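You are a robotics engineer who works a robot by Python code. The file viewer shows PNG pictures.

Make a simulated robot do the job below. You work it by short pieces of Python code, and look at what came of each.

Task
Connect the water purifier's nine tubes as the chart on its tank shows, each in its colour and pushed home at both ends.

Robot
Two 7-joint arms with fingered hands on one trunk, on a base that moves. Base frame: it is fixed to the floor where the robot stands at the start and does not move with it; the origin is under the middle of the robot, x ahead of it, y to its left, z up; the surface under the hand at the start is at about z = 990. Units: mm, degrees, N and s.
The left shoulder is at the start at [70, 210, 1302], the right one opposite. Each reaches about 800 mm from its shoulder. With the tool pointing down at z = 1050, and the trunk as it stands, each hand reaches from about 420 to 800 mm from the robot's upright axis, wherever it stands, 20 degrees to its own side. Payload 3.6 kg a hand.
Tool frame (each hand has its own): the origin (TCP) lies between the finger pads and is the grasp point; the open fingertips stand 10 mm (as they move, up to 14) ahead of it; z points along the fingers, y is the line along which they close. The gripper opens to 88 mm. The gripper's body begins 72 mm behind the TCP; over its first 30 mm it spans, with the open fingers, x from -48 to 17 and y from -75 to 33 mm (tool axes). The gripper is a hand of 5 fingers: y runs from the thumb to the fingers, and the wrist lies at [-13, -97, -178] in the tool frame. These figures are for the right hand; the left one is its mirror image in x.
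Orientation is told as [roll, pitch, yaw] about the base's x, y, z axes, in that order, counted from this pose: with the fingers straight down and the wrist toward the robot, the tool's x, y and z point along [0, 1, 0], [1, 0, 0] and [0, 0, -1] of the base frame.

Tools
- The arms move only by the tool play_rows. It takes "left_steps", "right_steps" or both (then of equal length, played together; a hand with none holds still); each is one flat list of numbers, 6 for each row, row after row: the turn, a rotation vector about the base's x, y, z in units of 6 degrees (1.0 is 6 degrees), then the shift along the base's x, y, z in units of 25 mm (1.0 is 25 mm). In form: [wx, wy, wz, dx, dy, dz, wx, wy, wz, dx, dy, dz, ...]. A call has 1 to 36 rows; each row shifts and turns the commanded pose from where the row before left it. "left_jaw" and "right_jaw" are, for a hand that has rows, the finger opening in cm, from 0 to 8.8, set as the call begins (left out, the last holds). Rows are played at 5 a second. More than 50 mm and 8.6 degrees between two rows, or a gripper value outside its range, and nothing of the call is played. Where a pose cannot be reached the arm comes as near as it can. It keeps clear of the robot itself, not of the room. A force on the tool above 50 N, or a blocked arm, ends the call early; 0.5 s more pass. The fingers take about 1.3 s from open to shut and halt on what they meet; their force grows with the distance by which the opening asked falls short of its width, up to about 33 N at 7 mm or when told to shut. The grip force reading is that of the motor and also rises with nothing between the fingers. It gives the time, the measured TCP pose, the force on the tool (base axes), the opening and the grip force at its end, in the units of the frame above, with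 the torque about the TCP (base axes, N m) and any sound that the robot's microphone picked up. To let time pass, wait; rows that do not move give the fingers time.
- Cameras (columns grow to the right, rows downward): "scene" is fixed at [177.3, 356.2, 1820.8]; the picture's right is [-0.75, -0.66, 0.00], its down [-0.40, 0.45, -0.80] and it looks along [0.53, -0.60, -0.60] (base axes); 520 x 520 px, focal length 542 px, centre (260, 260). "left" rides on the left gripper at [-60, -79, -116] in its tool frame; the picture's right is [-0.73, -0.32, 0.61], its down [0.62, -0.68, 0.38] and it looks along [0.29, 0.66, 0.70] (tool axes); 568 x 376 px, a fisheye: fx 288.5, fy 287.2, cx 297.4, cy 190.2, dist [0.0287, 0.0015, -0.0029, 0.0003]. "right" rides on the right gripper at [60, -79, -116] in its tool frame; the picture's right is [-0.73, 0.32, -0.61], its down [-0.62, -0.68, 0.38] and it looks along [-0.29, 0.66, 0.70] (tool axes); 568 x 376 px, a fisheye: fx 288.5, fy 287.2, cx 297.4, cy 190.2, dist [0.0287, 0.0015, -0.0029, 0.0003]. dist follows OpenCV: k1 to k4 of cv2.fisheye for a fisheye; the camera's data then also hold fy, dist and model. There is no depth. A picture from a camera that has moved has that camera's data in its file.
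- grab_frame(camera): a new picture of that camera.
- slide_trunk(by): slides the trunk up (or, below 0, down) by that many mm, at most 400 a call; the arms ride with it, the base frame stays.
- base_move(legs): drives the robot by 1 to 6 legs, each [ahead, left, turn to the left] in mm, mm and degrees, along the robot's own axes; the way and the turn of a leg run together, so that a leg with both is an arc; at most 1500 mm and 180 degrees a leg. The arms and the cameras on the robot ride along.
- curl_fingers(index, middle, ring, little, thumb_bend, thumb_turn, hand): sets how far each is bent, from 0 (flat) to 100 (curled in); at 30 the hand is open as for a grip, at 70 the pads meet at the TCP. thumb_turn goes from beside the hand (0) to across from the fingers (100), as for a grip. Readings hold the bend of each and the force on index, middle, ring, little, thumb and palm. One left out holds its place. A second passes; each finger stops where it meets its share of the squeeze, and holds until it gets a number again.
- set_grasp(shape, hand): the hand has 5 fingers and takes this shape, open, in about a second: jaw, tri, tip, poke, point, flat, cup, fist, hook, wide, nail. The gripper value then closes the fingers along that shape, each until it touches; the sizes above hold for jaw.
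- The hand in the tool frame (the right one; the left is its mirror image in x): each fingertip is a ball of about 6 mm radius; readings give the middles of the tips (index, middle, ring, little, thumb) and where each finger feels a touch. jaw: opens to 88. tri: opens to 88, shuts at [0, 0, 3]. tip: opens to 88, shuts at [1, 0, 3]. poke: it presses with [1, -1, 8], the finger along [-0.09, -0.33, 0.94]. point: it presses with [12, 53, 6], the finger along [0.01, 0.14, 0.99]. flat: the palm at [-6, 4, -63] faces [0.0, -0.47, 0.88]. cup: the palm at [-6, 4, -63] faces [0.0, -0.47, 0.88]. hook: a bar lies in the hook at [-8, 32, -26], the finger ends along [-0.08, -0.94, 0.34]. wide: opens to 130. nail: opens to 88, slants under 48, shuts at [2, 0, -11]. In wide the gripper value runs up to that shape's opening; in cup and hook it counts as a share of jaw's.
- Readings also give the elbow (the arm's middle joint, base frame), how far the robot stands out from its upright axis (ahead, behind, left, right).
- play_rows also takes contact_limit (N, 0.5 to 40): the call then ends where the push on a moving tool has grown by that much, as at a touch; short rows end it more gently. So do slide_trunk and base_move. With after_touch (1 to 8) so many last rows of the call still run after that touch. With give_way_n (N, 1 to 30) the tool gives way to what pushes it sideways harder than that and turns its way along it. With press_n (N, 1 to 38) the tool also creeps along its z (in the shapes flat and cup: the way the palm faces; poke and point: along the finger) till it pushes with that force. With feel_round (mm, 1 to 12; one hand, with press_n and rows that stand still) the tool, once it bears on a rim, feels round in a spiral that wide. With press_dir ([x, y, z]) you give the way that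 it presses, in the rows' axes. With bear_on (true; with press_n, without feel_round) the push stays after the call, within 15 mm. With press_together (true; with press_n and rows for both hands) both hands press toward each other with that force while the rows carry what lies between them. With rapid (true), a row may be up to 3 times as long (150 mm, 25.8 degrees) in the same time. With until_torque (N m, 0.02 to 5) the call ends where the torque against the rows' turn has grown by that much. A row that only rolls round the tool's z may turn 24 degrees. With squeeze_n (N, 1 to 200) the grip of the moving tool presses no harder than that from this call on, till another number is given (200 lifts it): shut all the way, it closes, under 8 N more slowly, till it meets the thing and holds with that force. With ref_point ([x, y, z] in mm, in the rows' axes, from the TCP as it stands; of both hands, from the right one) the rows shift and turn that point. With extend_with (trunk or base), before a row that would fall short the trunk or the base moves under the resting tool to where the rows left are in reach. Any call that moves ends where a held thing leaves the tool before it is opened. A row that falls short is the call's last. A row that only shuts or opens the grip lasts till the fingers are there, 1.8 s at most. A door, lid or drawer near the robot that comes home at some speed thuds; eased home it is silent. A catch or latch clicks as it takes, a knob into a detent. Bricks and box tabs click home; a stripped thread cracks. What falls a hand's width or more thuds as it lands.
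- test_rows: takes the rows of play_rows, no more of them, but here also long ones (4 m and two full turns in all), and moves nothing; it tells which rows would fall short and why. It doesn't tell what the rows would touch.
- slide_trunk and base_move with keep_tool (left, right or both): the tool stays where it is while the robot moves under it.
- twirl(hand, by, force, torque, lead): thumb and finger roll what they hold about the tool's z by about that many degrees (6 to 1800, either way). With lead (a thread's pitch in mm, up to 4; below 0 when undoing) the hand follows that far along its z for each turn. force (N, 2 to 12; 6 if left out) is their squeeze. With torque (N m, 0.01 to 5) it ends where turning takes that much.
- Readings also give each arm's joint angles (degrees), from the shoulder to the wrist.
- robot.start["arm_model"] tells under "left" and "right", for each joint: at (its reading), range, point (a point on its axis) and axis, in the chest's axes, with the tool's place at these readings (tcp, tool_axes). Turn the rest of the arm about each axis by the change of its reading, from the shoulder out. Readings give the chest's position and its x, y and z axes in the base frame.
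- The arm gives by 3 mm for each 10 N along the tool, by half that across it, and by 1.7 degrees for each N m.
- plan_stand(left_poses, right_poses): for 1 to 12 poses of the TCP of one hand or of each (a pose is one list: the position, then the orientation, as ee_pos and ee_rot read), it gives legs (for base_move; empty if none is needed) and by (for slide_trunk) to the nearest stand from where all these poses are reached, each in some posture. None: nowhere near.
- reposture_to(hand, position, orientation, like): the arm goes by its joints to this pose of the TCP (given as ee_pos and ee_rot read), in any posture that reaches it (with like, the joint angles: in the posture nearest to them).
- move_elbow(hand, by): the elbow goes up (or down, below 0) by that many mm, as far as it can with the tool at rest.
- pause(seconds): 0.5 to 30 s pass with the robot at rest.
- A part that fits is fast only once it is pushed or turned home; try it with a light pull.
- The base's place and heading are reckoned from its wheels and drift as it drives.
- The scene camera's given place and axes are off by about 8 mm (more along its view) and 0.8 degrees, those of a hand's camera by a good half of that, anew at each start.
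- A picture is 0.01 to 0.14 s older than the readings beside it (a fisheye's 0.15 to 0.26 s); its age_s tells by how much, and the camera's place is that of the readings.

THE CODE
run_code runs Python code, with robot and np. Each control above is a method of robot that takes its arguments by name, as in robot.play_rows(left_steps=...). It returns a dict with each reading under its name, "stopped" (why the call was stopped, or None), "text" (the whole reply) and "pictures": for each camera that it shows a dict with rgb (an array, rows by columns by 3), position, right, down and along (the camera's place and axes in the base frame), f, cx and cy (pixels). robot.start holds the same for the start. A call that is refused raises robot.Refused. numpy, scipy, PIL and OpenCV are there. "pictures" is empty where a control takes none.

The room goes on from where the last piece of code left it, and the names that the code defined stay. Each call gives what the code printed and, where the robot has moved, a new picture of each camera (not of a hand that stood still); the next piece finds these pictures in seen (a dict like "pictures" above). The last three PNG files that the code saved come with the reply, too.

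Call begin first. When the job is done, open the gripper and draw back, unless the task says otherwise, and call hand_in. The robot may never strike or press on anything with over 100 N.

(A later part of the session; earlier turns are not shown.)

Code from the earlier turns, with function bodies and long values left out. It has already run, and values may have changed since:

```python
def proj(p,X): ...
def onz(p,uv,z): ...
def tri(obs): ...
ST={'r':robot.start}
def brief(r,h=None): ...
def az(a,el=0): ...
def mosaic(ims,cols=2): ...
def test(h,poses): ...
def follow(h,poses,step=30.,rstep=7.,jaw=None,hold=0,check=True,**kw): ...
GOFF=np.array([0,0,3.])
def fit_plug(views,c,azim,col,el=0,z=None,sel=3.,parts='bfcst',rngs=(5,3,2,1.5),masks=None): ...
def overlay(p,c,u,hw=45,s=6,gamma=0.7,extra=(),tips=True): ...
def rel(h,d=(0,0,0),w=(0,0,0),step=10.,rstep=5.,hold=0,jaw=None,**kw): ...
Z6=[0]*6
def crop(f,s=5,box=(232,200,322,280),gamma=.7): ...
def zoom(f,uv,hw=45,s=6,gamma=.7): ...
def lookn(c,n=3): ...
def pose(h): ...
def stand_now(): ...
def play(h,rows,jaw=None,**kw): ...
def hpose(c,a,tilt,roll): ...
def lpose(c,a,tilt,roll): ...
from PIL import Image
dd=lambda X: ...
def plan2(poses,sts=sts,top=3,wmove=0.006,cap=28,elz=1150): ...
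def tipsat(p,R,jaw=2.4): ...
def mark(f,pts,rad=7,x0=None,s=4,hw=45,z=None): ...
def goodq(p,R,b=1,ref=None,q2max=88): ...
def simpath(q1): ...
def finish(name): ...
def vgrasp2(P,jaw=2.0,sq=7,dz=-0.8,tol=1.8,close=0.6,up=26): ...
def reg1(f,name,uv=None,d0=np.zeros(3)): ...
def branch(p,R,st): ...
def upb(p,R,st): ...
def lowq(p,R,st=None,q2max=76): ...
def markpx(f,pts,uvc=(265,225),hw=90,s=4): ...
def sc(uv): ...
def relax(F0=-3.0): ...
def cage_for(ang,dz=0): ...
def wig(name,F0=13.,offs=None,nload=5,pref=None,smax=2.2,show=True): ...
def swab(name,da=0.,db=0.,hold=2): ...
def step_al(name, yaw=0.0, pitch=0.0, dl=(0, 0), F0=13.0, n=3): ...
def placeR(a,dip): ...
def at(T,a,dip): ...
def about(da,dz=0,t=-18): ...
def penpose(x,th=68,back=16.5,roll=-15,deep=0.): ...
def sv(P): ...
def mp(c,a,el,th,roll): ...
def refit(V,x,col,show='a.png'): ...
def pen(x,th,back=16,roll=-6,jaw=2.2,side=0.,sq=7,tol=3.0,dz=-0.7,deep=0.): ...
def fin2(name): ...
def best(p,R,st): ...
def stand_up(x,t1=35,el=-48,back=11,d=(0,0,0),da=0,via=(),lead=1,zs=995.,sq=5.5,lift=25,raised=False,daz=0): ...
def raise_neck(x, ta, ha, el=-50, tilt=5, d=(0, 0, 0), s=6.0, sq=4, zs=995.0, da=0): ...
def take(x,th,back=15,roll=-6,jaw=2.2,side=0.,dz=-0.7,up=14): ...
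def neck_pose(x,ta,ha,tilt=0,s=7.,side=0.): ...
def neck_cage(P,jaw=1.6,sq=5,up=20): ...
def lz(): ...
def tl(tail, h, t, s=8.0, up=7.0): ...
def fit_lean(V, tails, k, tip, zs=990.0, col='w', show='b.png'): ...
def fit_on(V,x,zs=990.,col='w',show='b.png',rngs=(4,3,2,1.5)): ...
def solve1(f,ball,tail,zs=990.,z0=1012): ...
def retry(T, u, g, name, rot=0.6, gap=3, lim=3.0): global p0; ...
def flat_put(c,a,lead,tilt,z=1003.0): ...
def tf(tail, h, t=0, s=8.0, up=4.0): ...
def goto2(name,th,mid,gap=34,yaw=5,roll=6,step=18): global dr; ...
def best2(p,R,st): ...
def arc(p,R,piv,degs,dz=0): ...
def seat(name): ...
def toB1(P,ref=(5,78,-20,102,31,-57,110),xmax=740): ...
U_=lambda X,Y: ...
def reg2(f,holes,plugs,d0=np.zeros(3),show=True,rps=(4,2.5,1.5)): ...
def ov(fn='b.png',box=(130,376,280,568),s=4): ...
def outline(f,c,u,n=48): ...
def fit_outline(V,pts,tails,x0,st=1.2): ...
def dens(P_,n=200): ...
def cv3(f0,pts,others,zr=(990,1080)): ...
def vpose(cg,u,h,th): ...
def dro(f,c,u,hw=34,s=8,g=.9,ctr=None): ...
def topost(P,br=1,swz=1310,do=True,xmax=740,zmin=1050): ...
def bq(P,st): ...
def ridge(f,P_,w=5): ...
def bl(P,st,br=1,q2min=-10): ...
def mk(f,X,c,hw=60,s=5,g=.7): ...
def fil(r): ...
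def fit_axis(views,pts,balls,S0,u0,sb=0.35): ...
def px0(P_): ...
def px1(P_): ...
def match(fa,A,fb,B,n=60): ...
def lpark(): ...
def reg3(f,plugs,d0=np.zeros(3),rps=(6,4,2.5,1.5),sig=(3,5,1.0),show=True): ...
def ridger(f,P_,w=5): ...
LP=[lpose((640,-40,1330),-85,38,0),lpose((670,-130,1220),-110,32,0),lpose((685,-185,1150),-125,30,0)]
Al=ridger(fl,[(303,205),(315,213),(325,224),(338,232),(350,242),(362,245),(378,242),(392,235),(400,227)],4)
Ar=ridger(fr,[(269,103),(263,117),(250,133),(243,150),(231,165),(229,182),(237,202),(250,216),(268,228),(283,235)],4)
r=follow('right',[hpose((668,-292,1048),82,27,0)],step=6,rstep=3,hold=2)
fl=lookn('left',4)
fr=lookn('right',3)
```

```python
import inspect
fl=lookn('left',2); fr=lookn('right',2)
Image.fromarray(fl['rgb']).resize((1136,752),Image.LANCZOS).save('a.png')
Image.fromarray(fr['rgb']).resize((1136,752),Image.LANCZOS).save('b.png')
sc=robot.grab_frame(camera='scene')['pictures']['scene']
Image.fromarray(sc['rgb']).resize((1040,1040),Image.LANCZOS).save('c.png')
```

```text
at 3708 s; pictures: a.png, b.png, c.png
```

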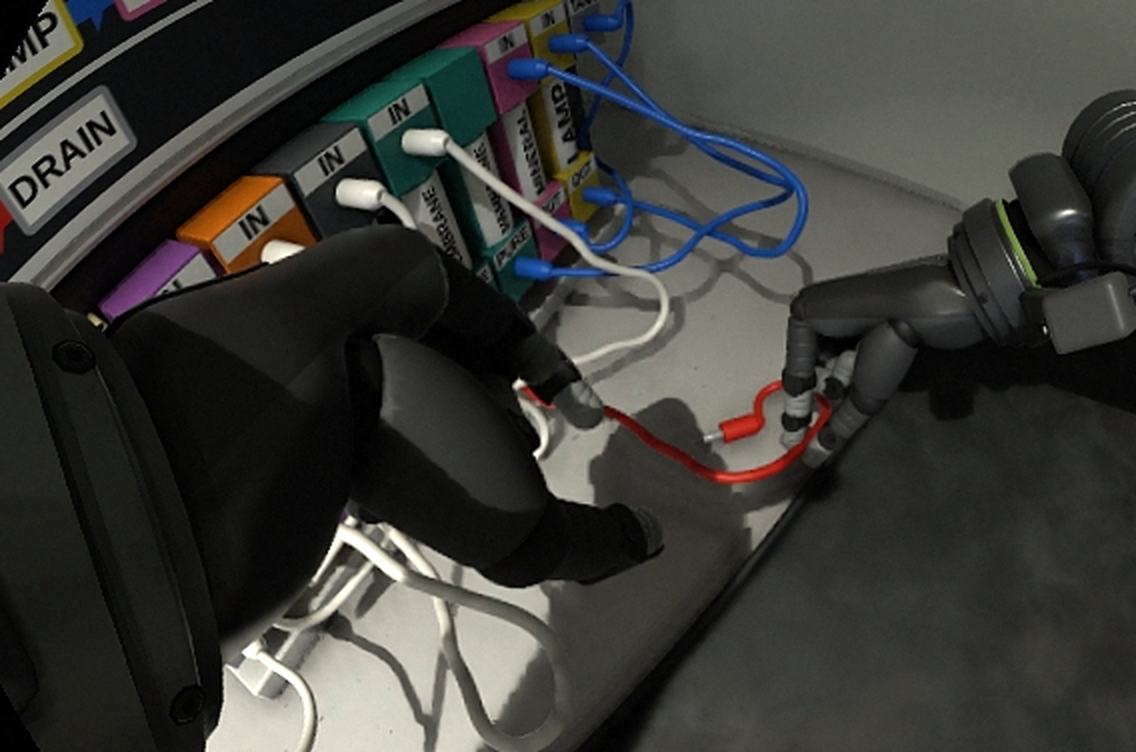

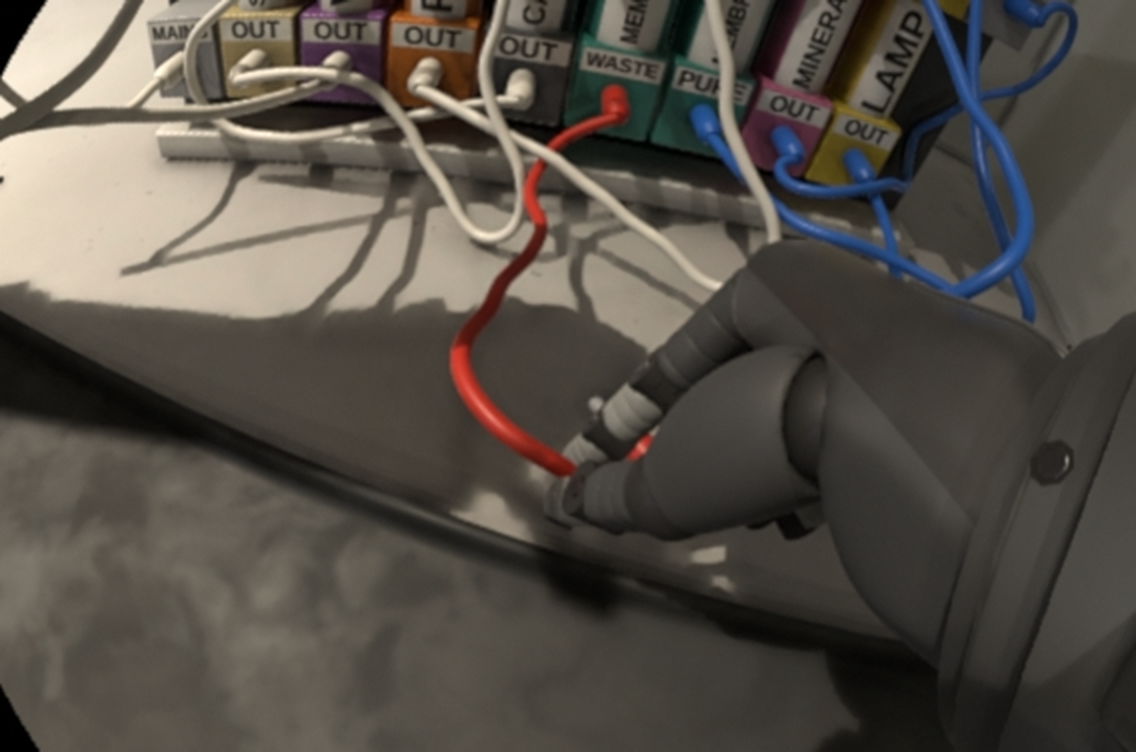

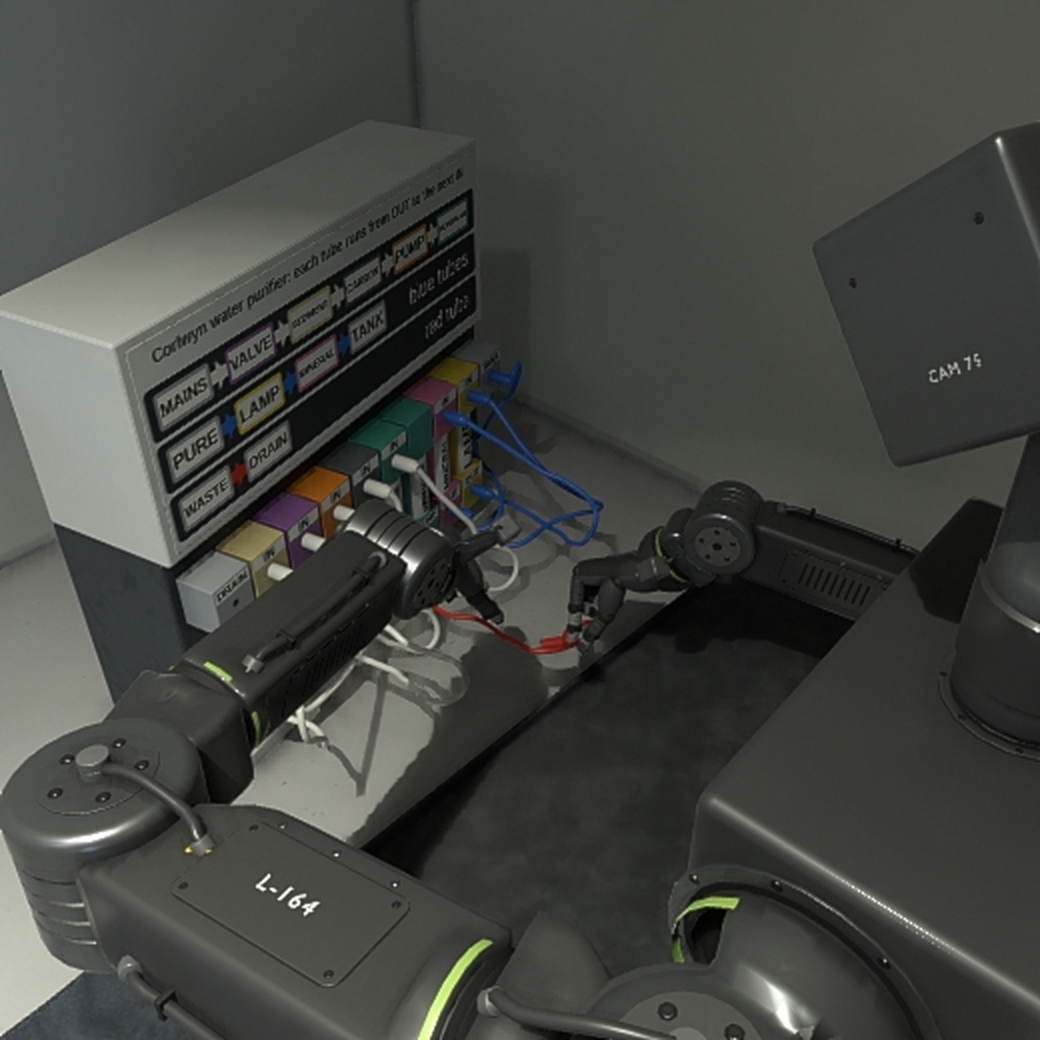

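```python
A_=ridger(fl,np.array([(303,205),(325,220),(340,228),(355,237),(370,238),(388,233),(400,223)],float))
B_=ridger(fr,np.array([(269,112),(262,129),(250,140),(243,155),(230,171),(230,187),(240,205),(255,219),(283,235)],float))
X=cv3(fl,A_[::3],[(fr,B_)])
print(pose('right')[0]+pose('right')[1]@GOFF)
print(ST['r']['right_fingertips'])
```

```text
[ 771.8 -251.8 1045.5] 0.2
[ 762.3 -252.9 1043. ] 0.2
[ 751.1 -251.8 1043.8] 0.1
[ 739.9 -249.1 1045. ] 0.1
[ 729.5 -248.7 1046. ] 0.2
[ 719.6 -249.  1047. ] 0.4
[ 709.6 -247.7 1048.2] 0.2
[ 699.8 -247.1 1050. ] 0.1
[ 691.1 -249.1 1051.8] 0.2
[ 696.  -275.3 1009.5] 0.1
[ 683.4 -271.  1031.8] 0.0
[ 675.  -271.6 1045. ] 0.0
[ 671.1 -278.7 1048. ] 0.1
[ 668.6 -287.9 1048.8] 1.3
[ 668.28 -291.98 1047.83]
[[0.8, 6.6, 4.0], [-7.2, -1.9, -47.2], [-20.9, -3.6, -53.4], [-31.2, -5.0, -58.3], [0.3, -8.2, 3.6]]
at 3708 s; pictures: none, as the robot has not moved
```

```python
PL=lpose((681,-256,1051),-128,42,0)
Pa=(PL[0]-PL[1][:,2]*50,PL[1])
print(Pa[0].round(), test('left',[Pa,PL]))
r=follow('left',[Pa],step=20,rstep=5,hold=3); fil(r); print(r['left_joint angles'], r['left_elbow'])
fl2=lookn('left',2); fr2=lookn('right',2)
Image.fromarray(fl2['rgb']).resize((1136,752),Image.LANCZOS).save('a.png')
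Image.fromarray(fr2['rgb']).resize((1136,752),Image.LANCZOS).save('b.png')
```

```text
[ 703. -228. 1090.] True
t 3710.1 L open 29.0 ff [0.0, 0.0, 0.0, 0.1, 0.0, 0.0] tips [[0.3, 21.8, 2.8], [0.6, -21.5, 3.1]] F [0.3, 0.3, 0.2] touch None 
[64.6, 0.1, -84.6, 56.4, 99.7, -33.6, 12.9] [514.7, 136.1, 1275.0]
at 3710 s; pictures: scene, left, a.png, b.png
```

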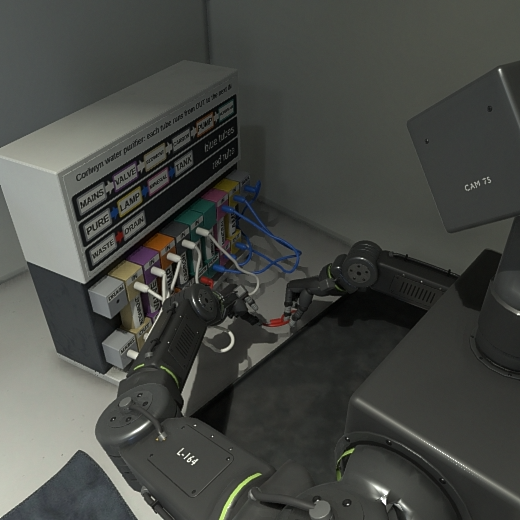

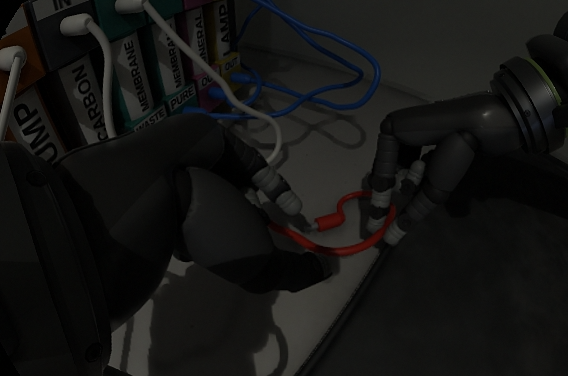

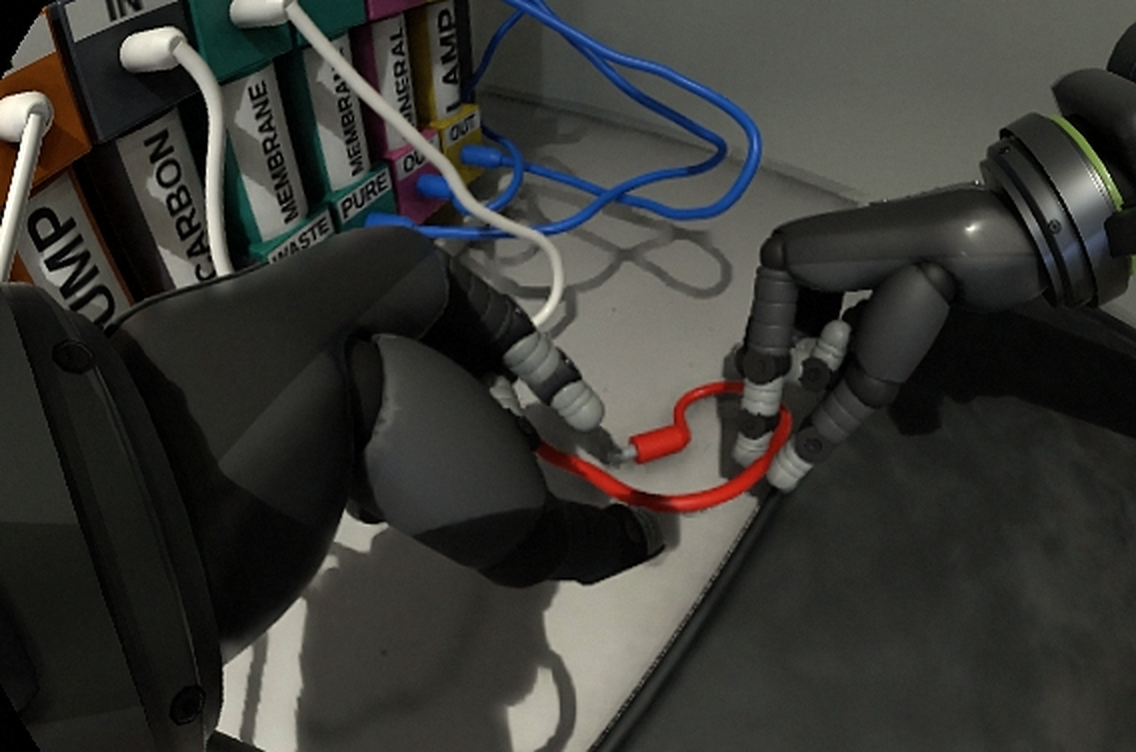

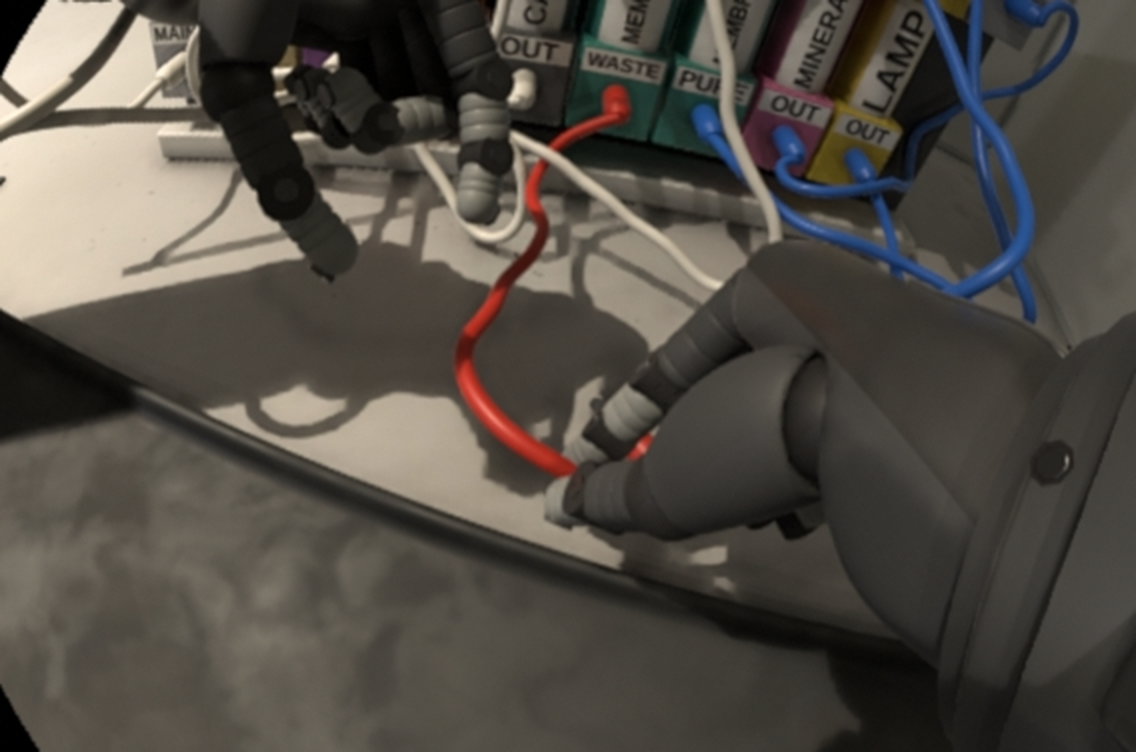

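```python
A2=ridger(fl2,np.array([(545,453),(580,468),(610,488),(645,501),(680,505),(720,494),(750,477),(765,462)],float)/2)
B2=ridger(fr2,np.array([(269,112),(262,129),(250,140),(243,155),(233,171),(231,187),(241,205),(255,219),(283,235)],float))
X=cv3(fl2,A2[::3],[(fr2,B2),(fl,A_)])
```

```text
[ 736.1 -250.1 1046. ] 1.4
[ 728.5 -249.8 1047.2] 1.4
[ 720.9 -250.  1049.5] 2.0
[ 713.9 -249.3 1049.8] 1.7
[ 707.1 -248.4 1050.2] 1.5
[ 700.5 -248.2 1051.5] 1.7
[ 694.4 -249.2 1051.2] 1.1
[ 688.7 -251.4 1052.8] 1.2
[ 683.5 -253.9 1053.5] 0.5
[ 678.7 -257.7 1054.2] 0.2
[ 674.2 -260.7 1057.2] 0.2
[ 669.9 -260.  1066.2] 0.3
[ 668.9 -278.8 1050.8] 1.1
[ 667.2 -287.5 1050. ] 1.2
at 3710 s; pictures: none, as the robot has not moved
```

```python
PL=lpose((682,-255,1052.5),-132,42,0)
r=follow('left',[PL],step=10,rstep=4,hold=3); fil(r)
fl3=lookn('left',2); fr3=lookn('right',2)
Image.fromarray(crop(fl3,6,(250,180,400,300),.8)).save('a.png')
Image.fromarray(crop(fr3,5,(150,100,330,270),.8)).save('b.png')
c=PL[0]+PL[1]@GOFF; print(proj(fl3,c),proj(fr3,c),GOFF)
```

```text
t 3712.0 L open 29.0 ff [0.1, 0.0, 0.0, 0.0, 0.0, 0.0] tips [[0.3, 21.8, 2.8], [0.6, -21.5, 3.1]] F [0.3, 0.1, -0.1] touch None 
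[[300.91 232.27]] [[234.08 193.11]] [0. 0. 3.]
at 3712 s; pictures: scene, left, a.png, b.png
```

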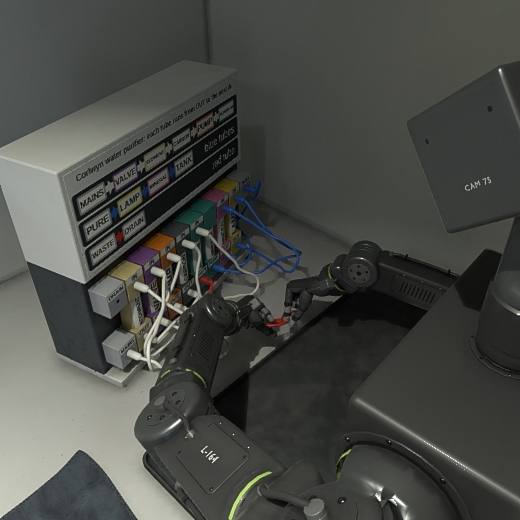

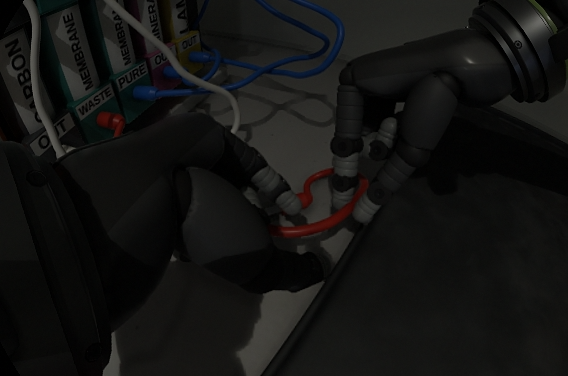

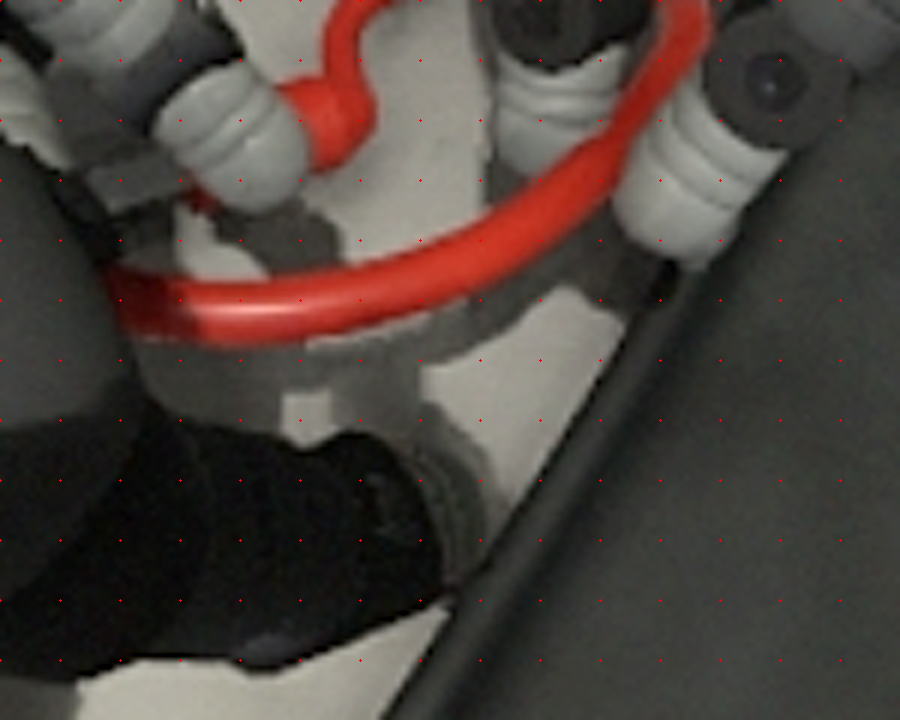

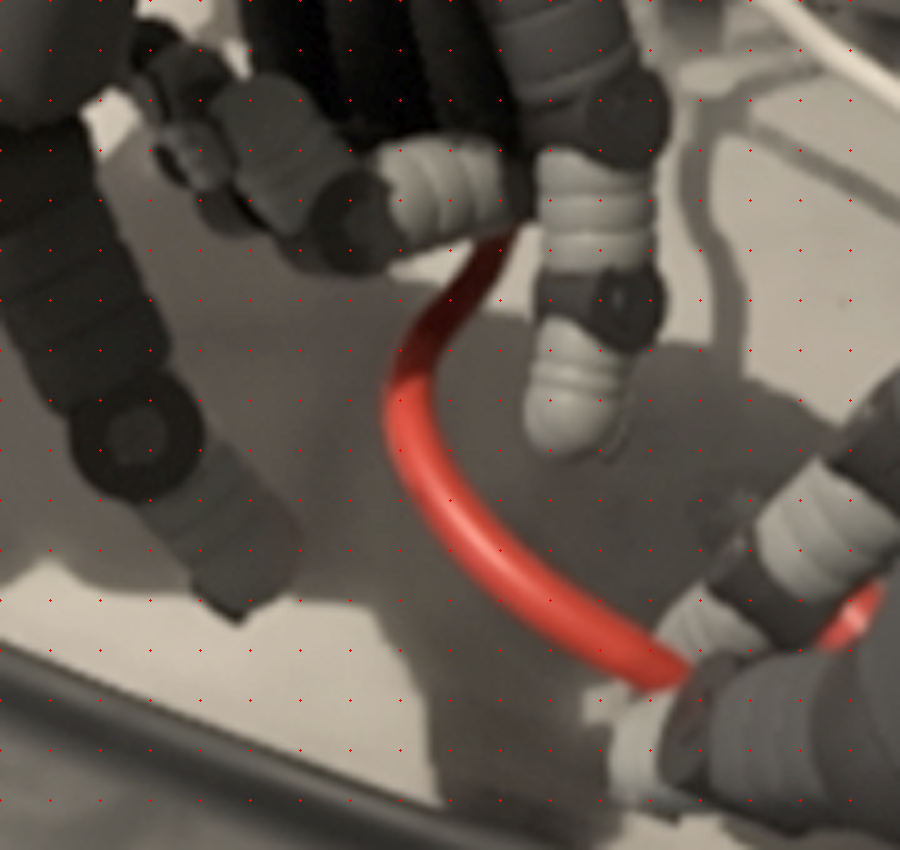

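```python
r=play('left',[Z6]*9,jaw=0,squeeze_n=5); fil(r)
fl3=lookn('left',2); fr3=lookn('right',2)
Image.fromarray(crop(fl3,6,(250,180,400,300),.8)).save('a.png')
Image.fromarray(crop(fr3,5,(150,100,330,270),.8)).save('b.png')
```

```text
t 3715.1 L open 0.1 ff [0.0, 0.1, 0.0, 0.0, 0.0, 0.0] tips [[-1.7, 6.3, 4.2], [-0.1, -8.3, 4.5]] F [0.8, 1.9, 0.4] touch None
at 3715 s; pictures: scene, left, a.png, b.png
```

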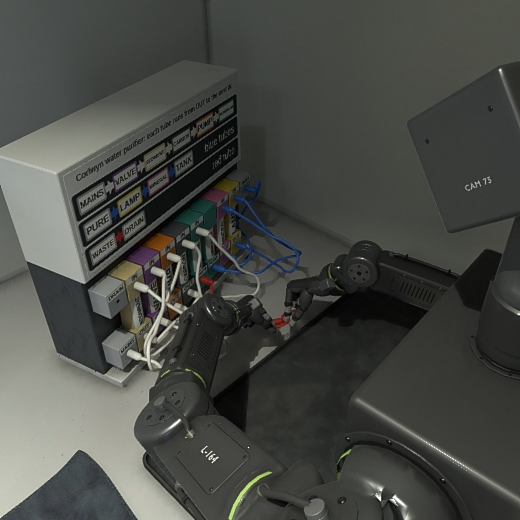

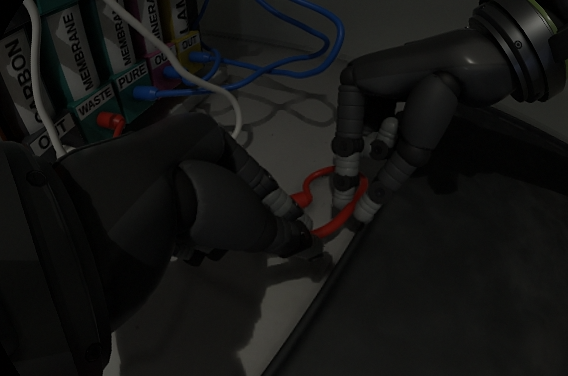

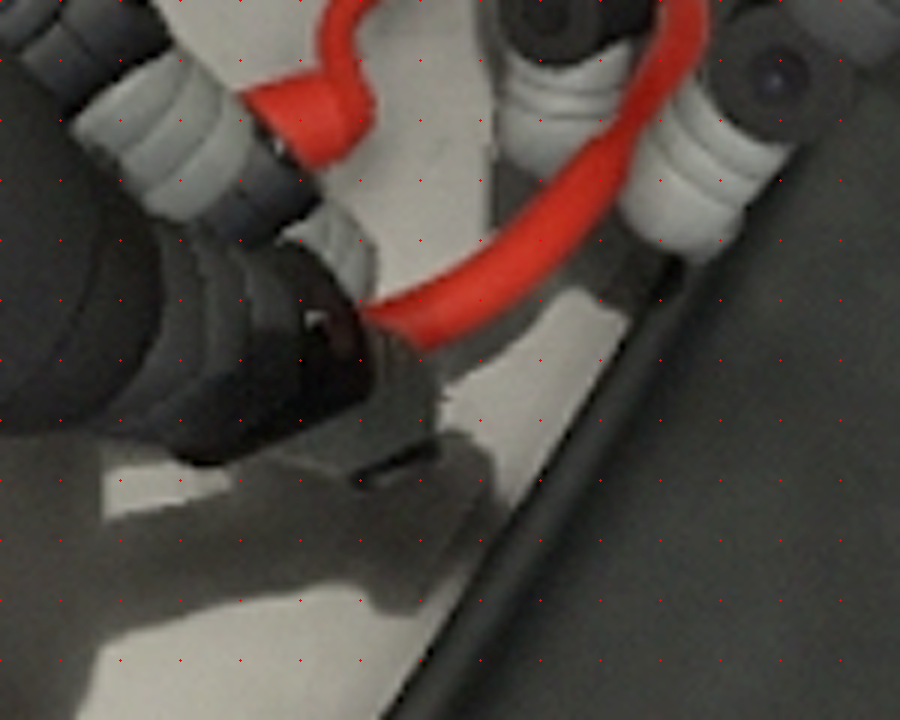

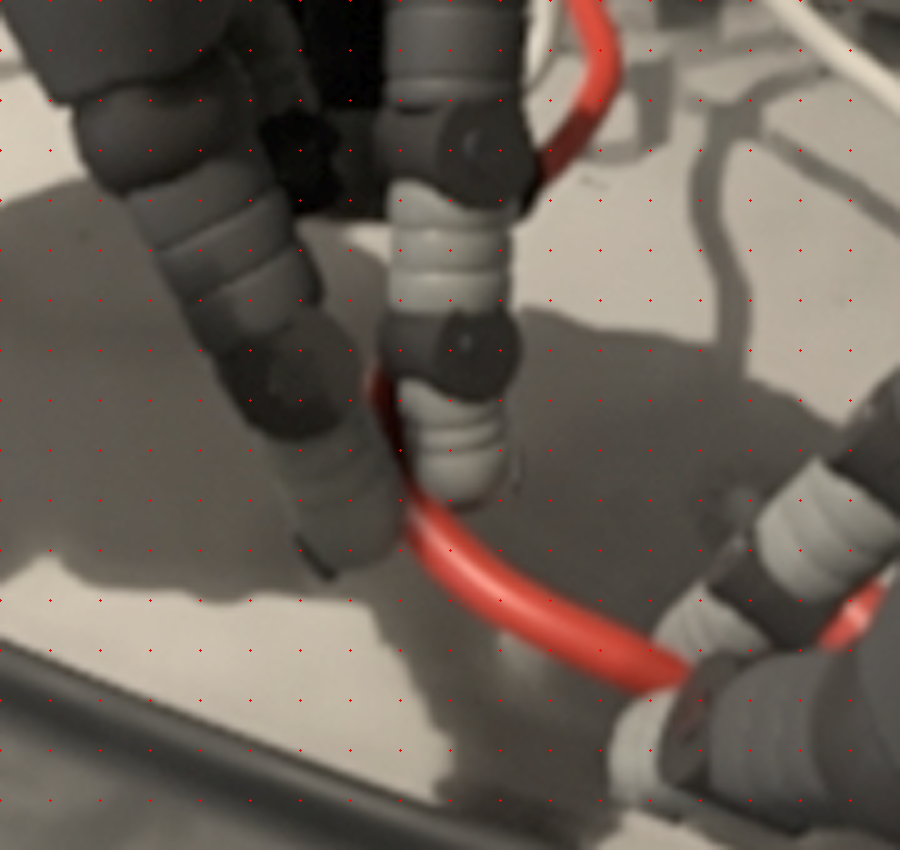

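```python
r=play('right',[Z6]*6,jaw=2.4,squeeze_n=200); fil(r)
f1=lookn('left',2)
p,R=pose('right')
r=rel('right',-R[:,2]*55,step=12,hold=3); fil(r)
fl3=lookn('left',2); fr3=lookn('right',2)
Image.fromarray(mosaic([crop(f1,4,(250,130,420,290),.8),crop(fl3,4,(250,130,420,290),.8)],2)).save('a.png')
Image.fromarray(fr3['rgb']).resize((1136,752),Image.LANCZOS).save('b.png')
```

```text
t 3717.1 L open 0.1 ff [0.1, 0.0, 0.0, 0.0, 0.0, 0.0] tips [[-1.7, 6.3, 4.2], [-0.7, -7.5, 4.5]] F [1.3, 0.4, -0.3] touch None 
t 3718.8 L open 0.1 ff [0.0, 0.0, 0.0, 0.2, 0.1, 0.0] tips [[-1.7, 6.3, 4.2], [-0.7, -7.5, 4.5]] F [0.7, -0.3, 0.4] touch None
at 3719 s; pictures: scene, right, a.png, b.png
```

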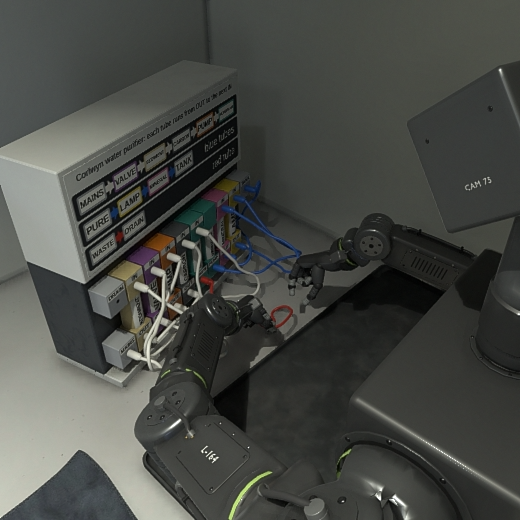

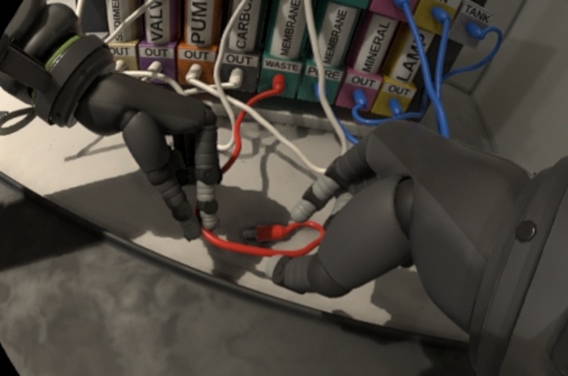

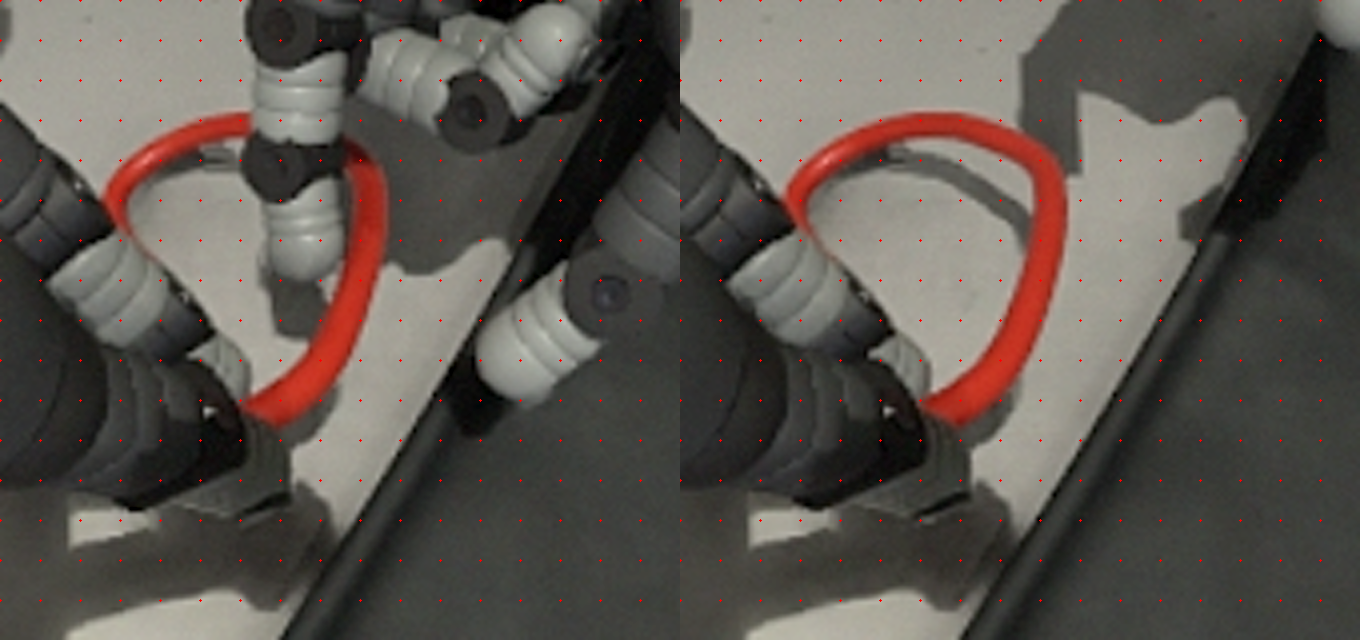

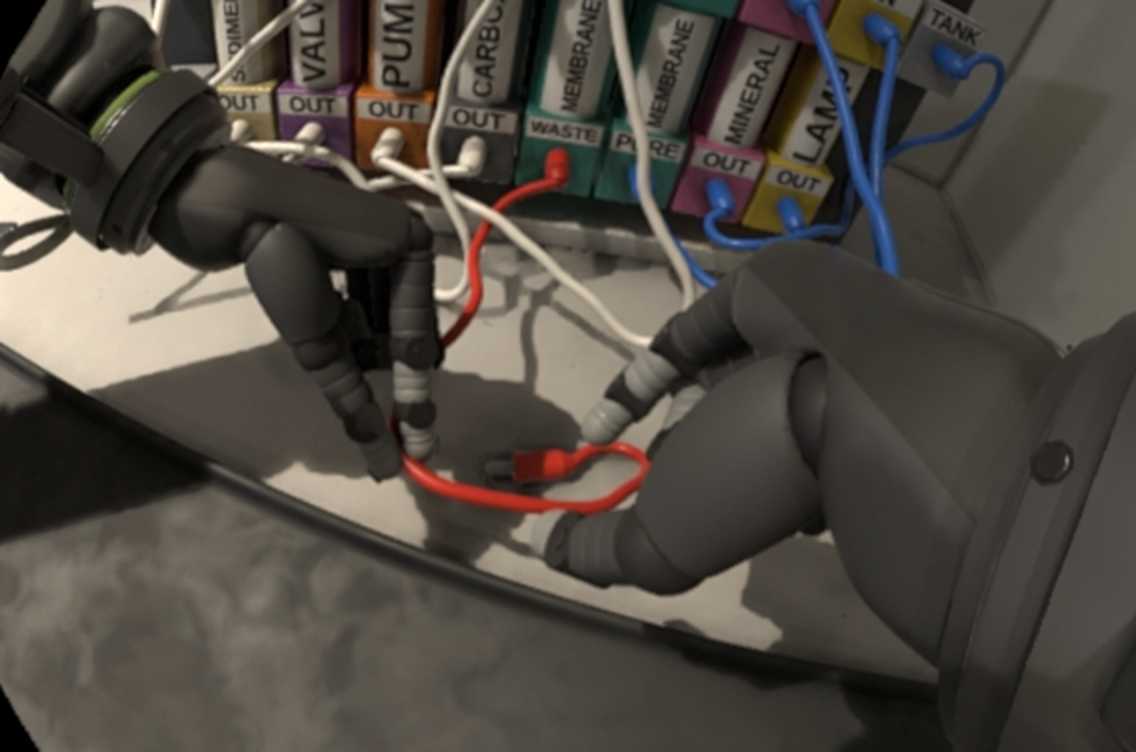

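```python
V=sv([((655,-350,1115),75,30),((690,-370,1100),95,35)])
Image.fromarray(mosaic([crop(f,4,(170,120,370,290),.8) for f in V],2)).save('a.png')
Image.fromarray(V[1]['rgb']).resize((1136,752),Image.LANCZOS).save('b.png')
```

```text
at 3722 s; pictures: scene, right, a.png, b.png
```

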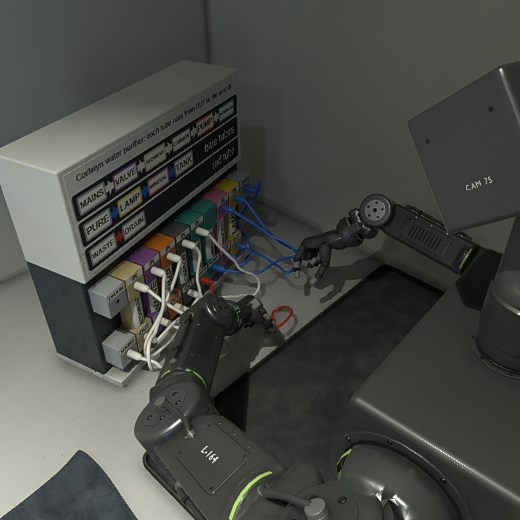

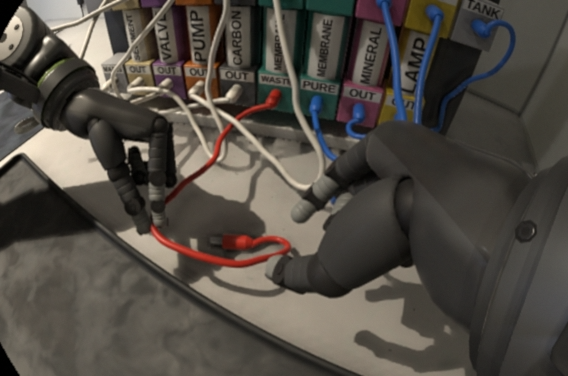

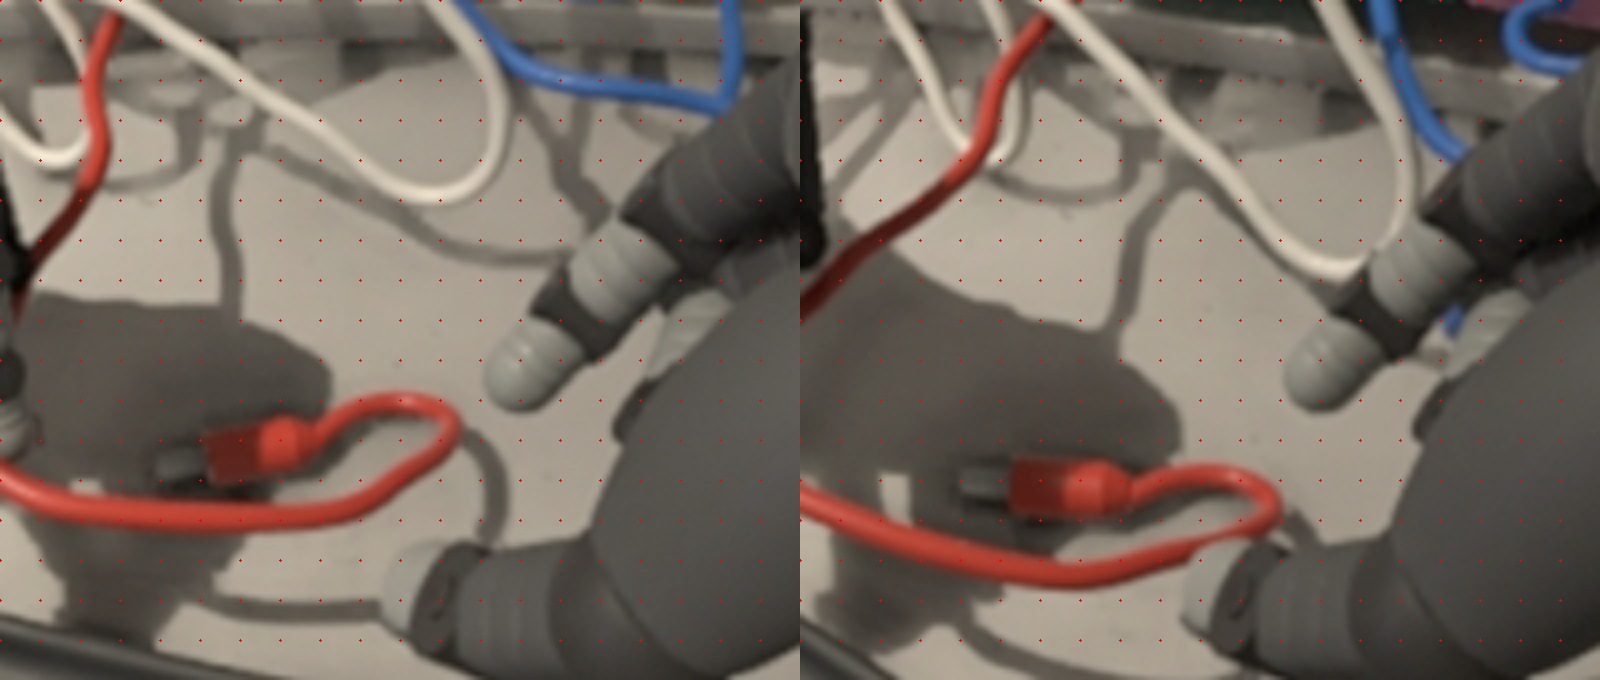

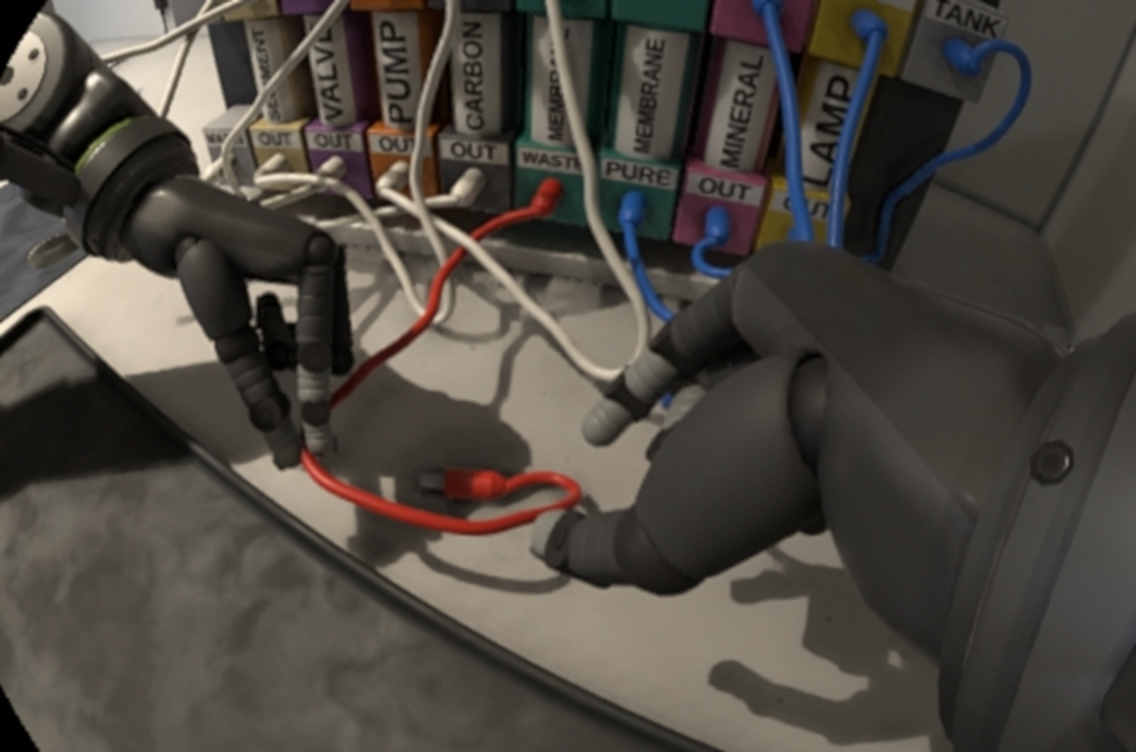

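```python
print(tri([(V[0],(211,236)),(V[1],(212.2,240.4)),(fr3,(247,234))]), tri([(V[0],(250.2,229.2)),(V[1],(252.2,242.6)),(fr3,(287,230))]))
x=solve1(V[1],(212.2,240.4),(252.2,242.6),z0=1000)
y,n,e=fit_plug(V+[fr3],x[:3],x[3],'r',el=x[4],sel=8.,rngs=(4,3,2,1.5)); print(y.round(1),n,e)
Image.fromarray(mosaic([overlay(f,y[:3],az(y[3],y[4]),hw=36,s=7,tips=False) for f in V+[fr3]],3)).save('a.png')
C0=ridger(V[0],np.array([(325,436),(355,410),(400,401),(440,408),(453,430),(425,462),(385,485),(350,508),(280,518),(180,517),(80,508),(10,480)],float)/4+[170,120]-.4,w=4)
C1=ridger(V[1],np.array([(333,492),(370,477),(410,473),(455,485),(474,508),(450,530),(380,555),(300,573),(230,573),(140,555),(60,528),(5,502)],float)/4+[170,120]-.4,w=4)
C2=ridger(fl3,np.array([(800-680,225),(795-680,195),(820-680,160),(880-680,132),(945-680,123),(1010-680,138),(1045-680,170),(1050-680,220),(1040-680,290),(1015-680,355),(975-680,400),(940-680,412)],float)/4+[250,130]-.4,w=5)
X=cv3(fl3,C2[::2],[(V[0],C0),(V[1],C1)])
```

```text
(array([ 713.31, -283.  , 1000.09]), [array([1.3, 0.3]), array([-0.4, -0.4]), array([-1. , -0.1])]) (array([ 728.9 , -318.27, 1000.15]), [array([-0.1, -0.3]), array([ 0.1, -0.2]), array([0. , 0.6])])
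ball [ 716.3 -280.   992.9] tail [ 733.9 -314.8  990. ] res [0.99] x [ 720.9 -289.   992.1  116.8    4.3]
[ 719.3 -291.3  996.5  116.1    4. ] [47, 47, 47] 0.16694899015100453
[ 738.5 -324.1  998.2] 1.0
[ 747.6 -335.7  993.2] 0.6
[ 745.7 -340.7  998. ] 1.2
[ 741.3 -343.7 1003.2] 0.2
[ 729.7 -335.3 1019. ] 0.4
[ 730.1 -349.6 1011. ] 1.2
[ 722.1 -348.2 1016.8] 0.8
[ 713.4 -344.6 1023. ] 0.5
[ 704.9 -339.9 1028. ] 1.1
[ 697.3 -335.5 1031.8] 1.1
[ 689.7 -329.1 1035.5] 1.1
[ 684.  -319.1 1039. ] 0.9
[ 680.3 -309.1 1041.8] 1.1
[ 677.7 -300.2 1043.8] 1.1
[ 675.9 -292.5 1045. ] 1.1
[ 674.3 -284.7 1047. ] 0.9
[ 673.8 -279.8 1045.8] 1.3
[ 674.7 -277.3 1042. ] 2.3
[ 676.5 -274.7 1038.2] 2.4
[ 679.5 -273.5 1033.8] 2.2
at 3722 s; pictures: a.png
```

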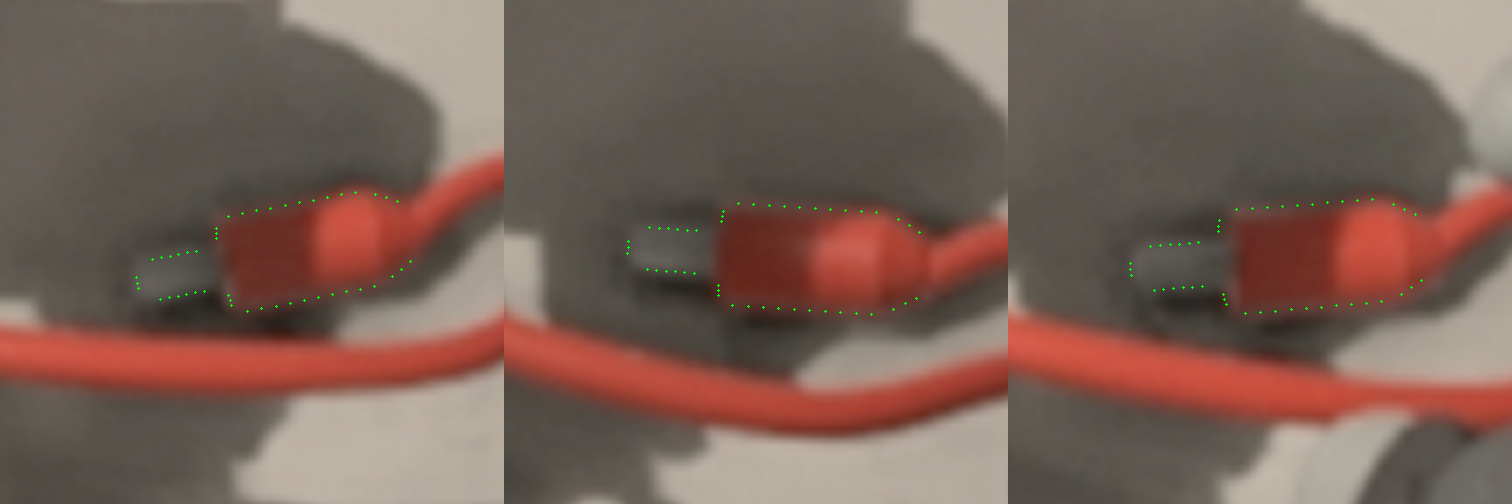

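```python
PL=lpose((684,-256,1072),-132,50,0)
r=follow('left',[PL],step=6,rstep=2.5,hold=4); fil(r); print(r['left_joint angles'])
fl3=lookn('left',2); fr3=lookn('right',2)
Image.fromarray(mosaic([crop(fl3,4,(230,130,430,300),.8),crop(fr3,4,(130,120,330,290),.8)],2)).save('a.png')
```

```text
t 3724.0 L open 0.1 ff [0.1, 0.0, 0.1, 0.1, 0.0, 0.0] tips [[-1.7, 6.3, 4.2], [-0.7, -7.5, 4.5]] F [0.9, -0.7, -0.2] touch None 
[59.9, -7.1, -79.4, 43.0, 115.1, -38.5, -6.9]
at 3724 s; pictures: scene, left, a.png
```

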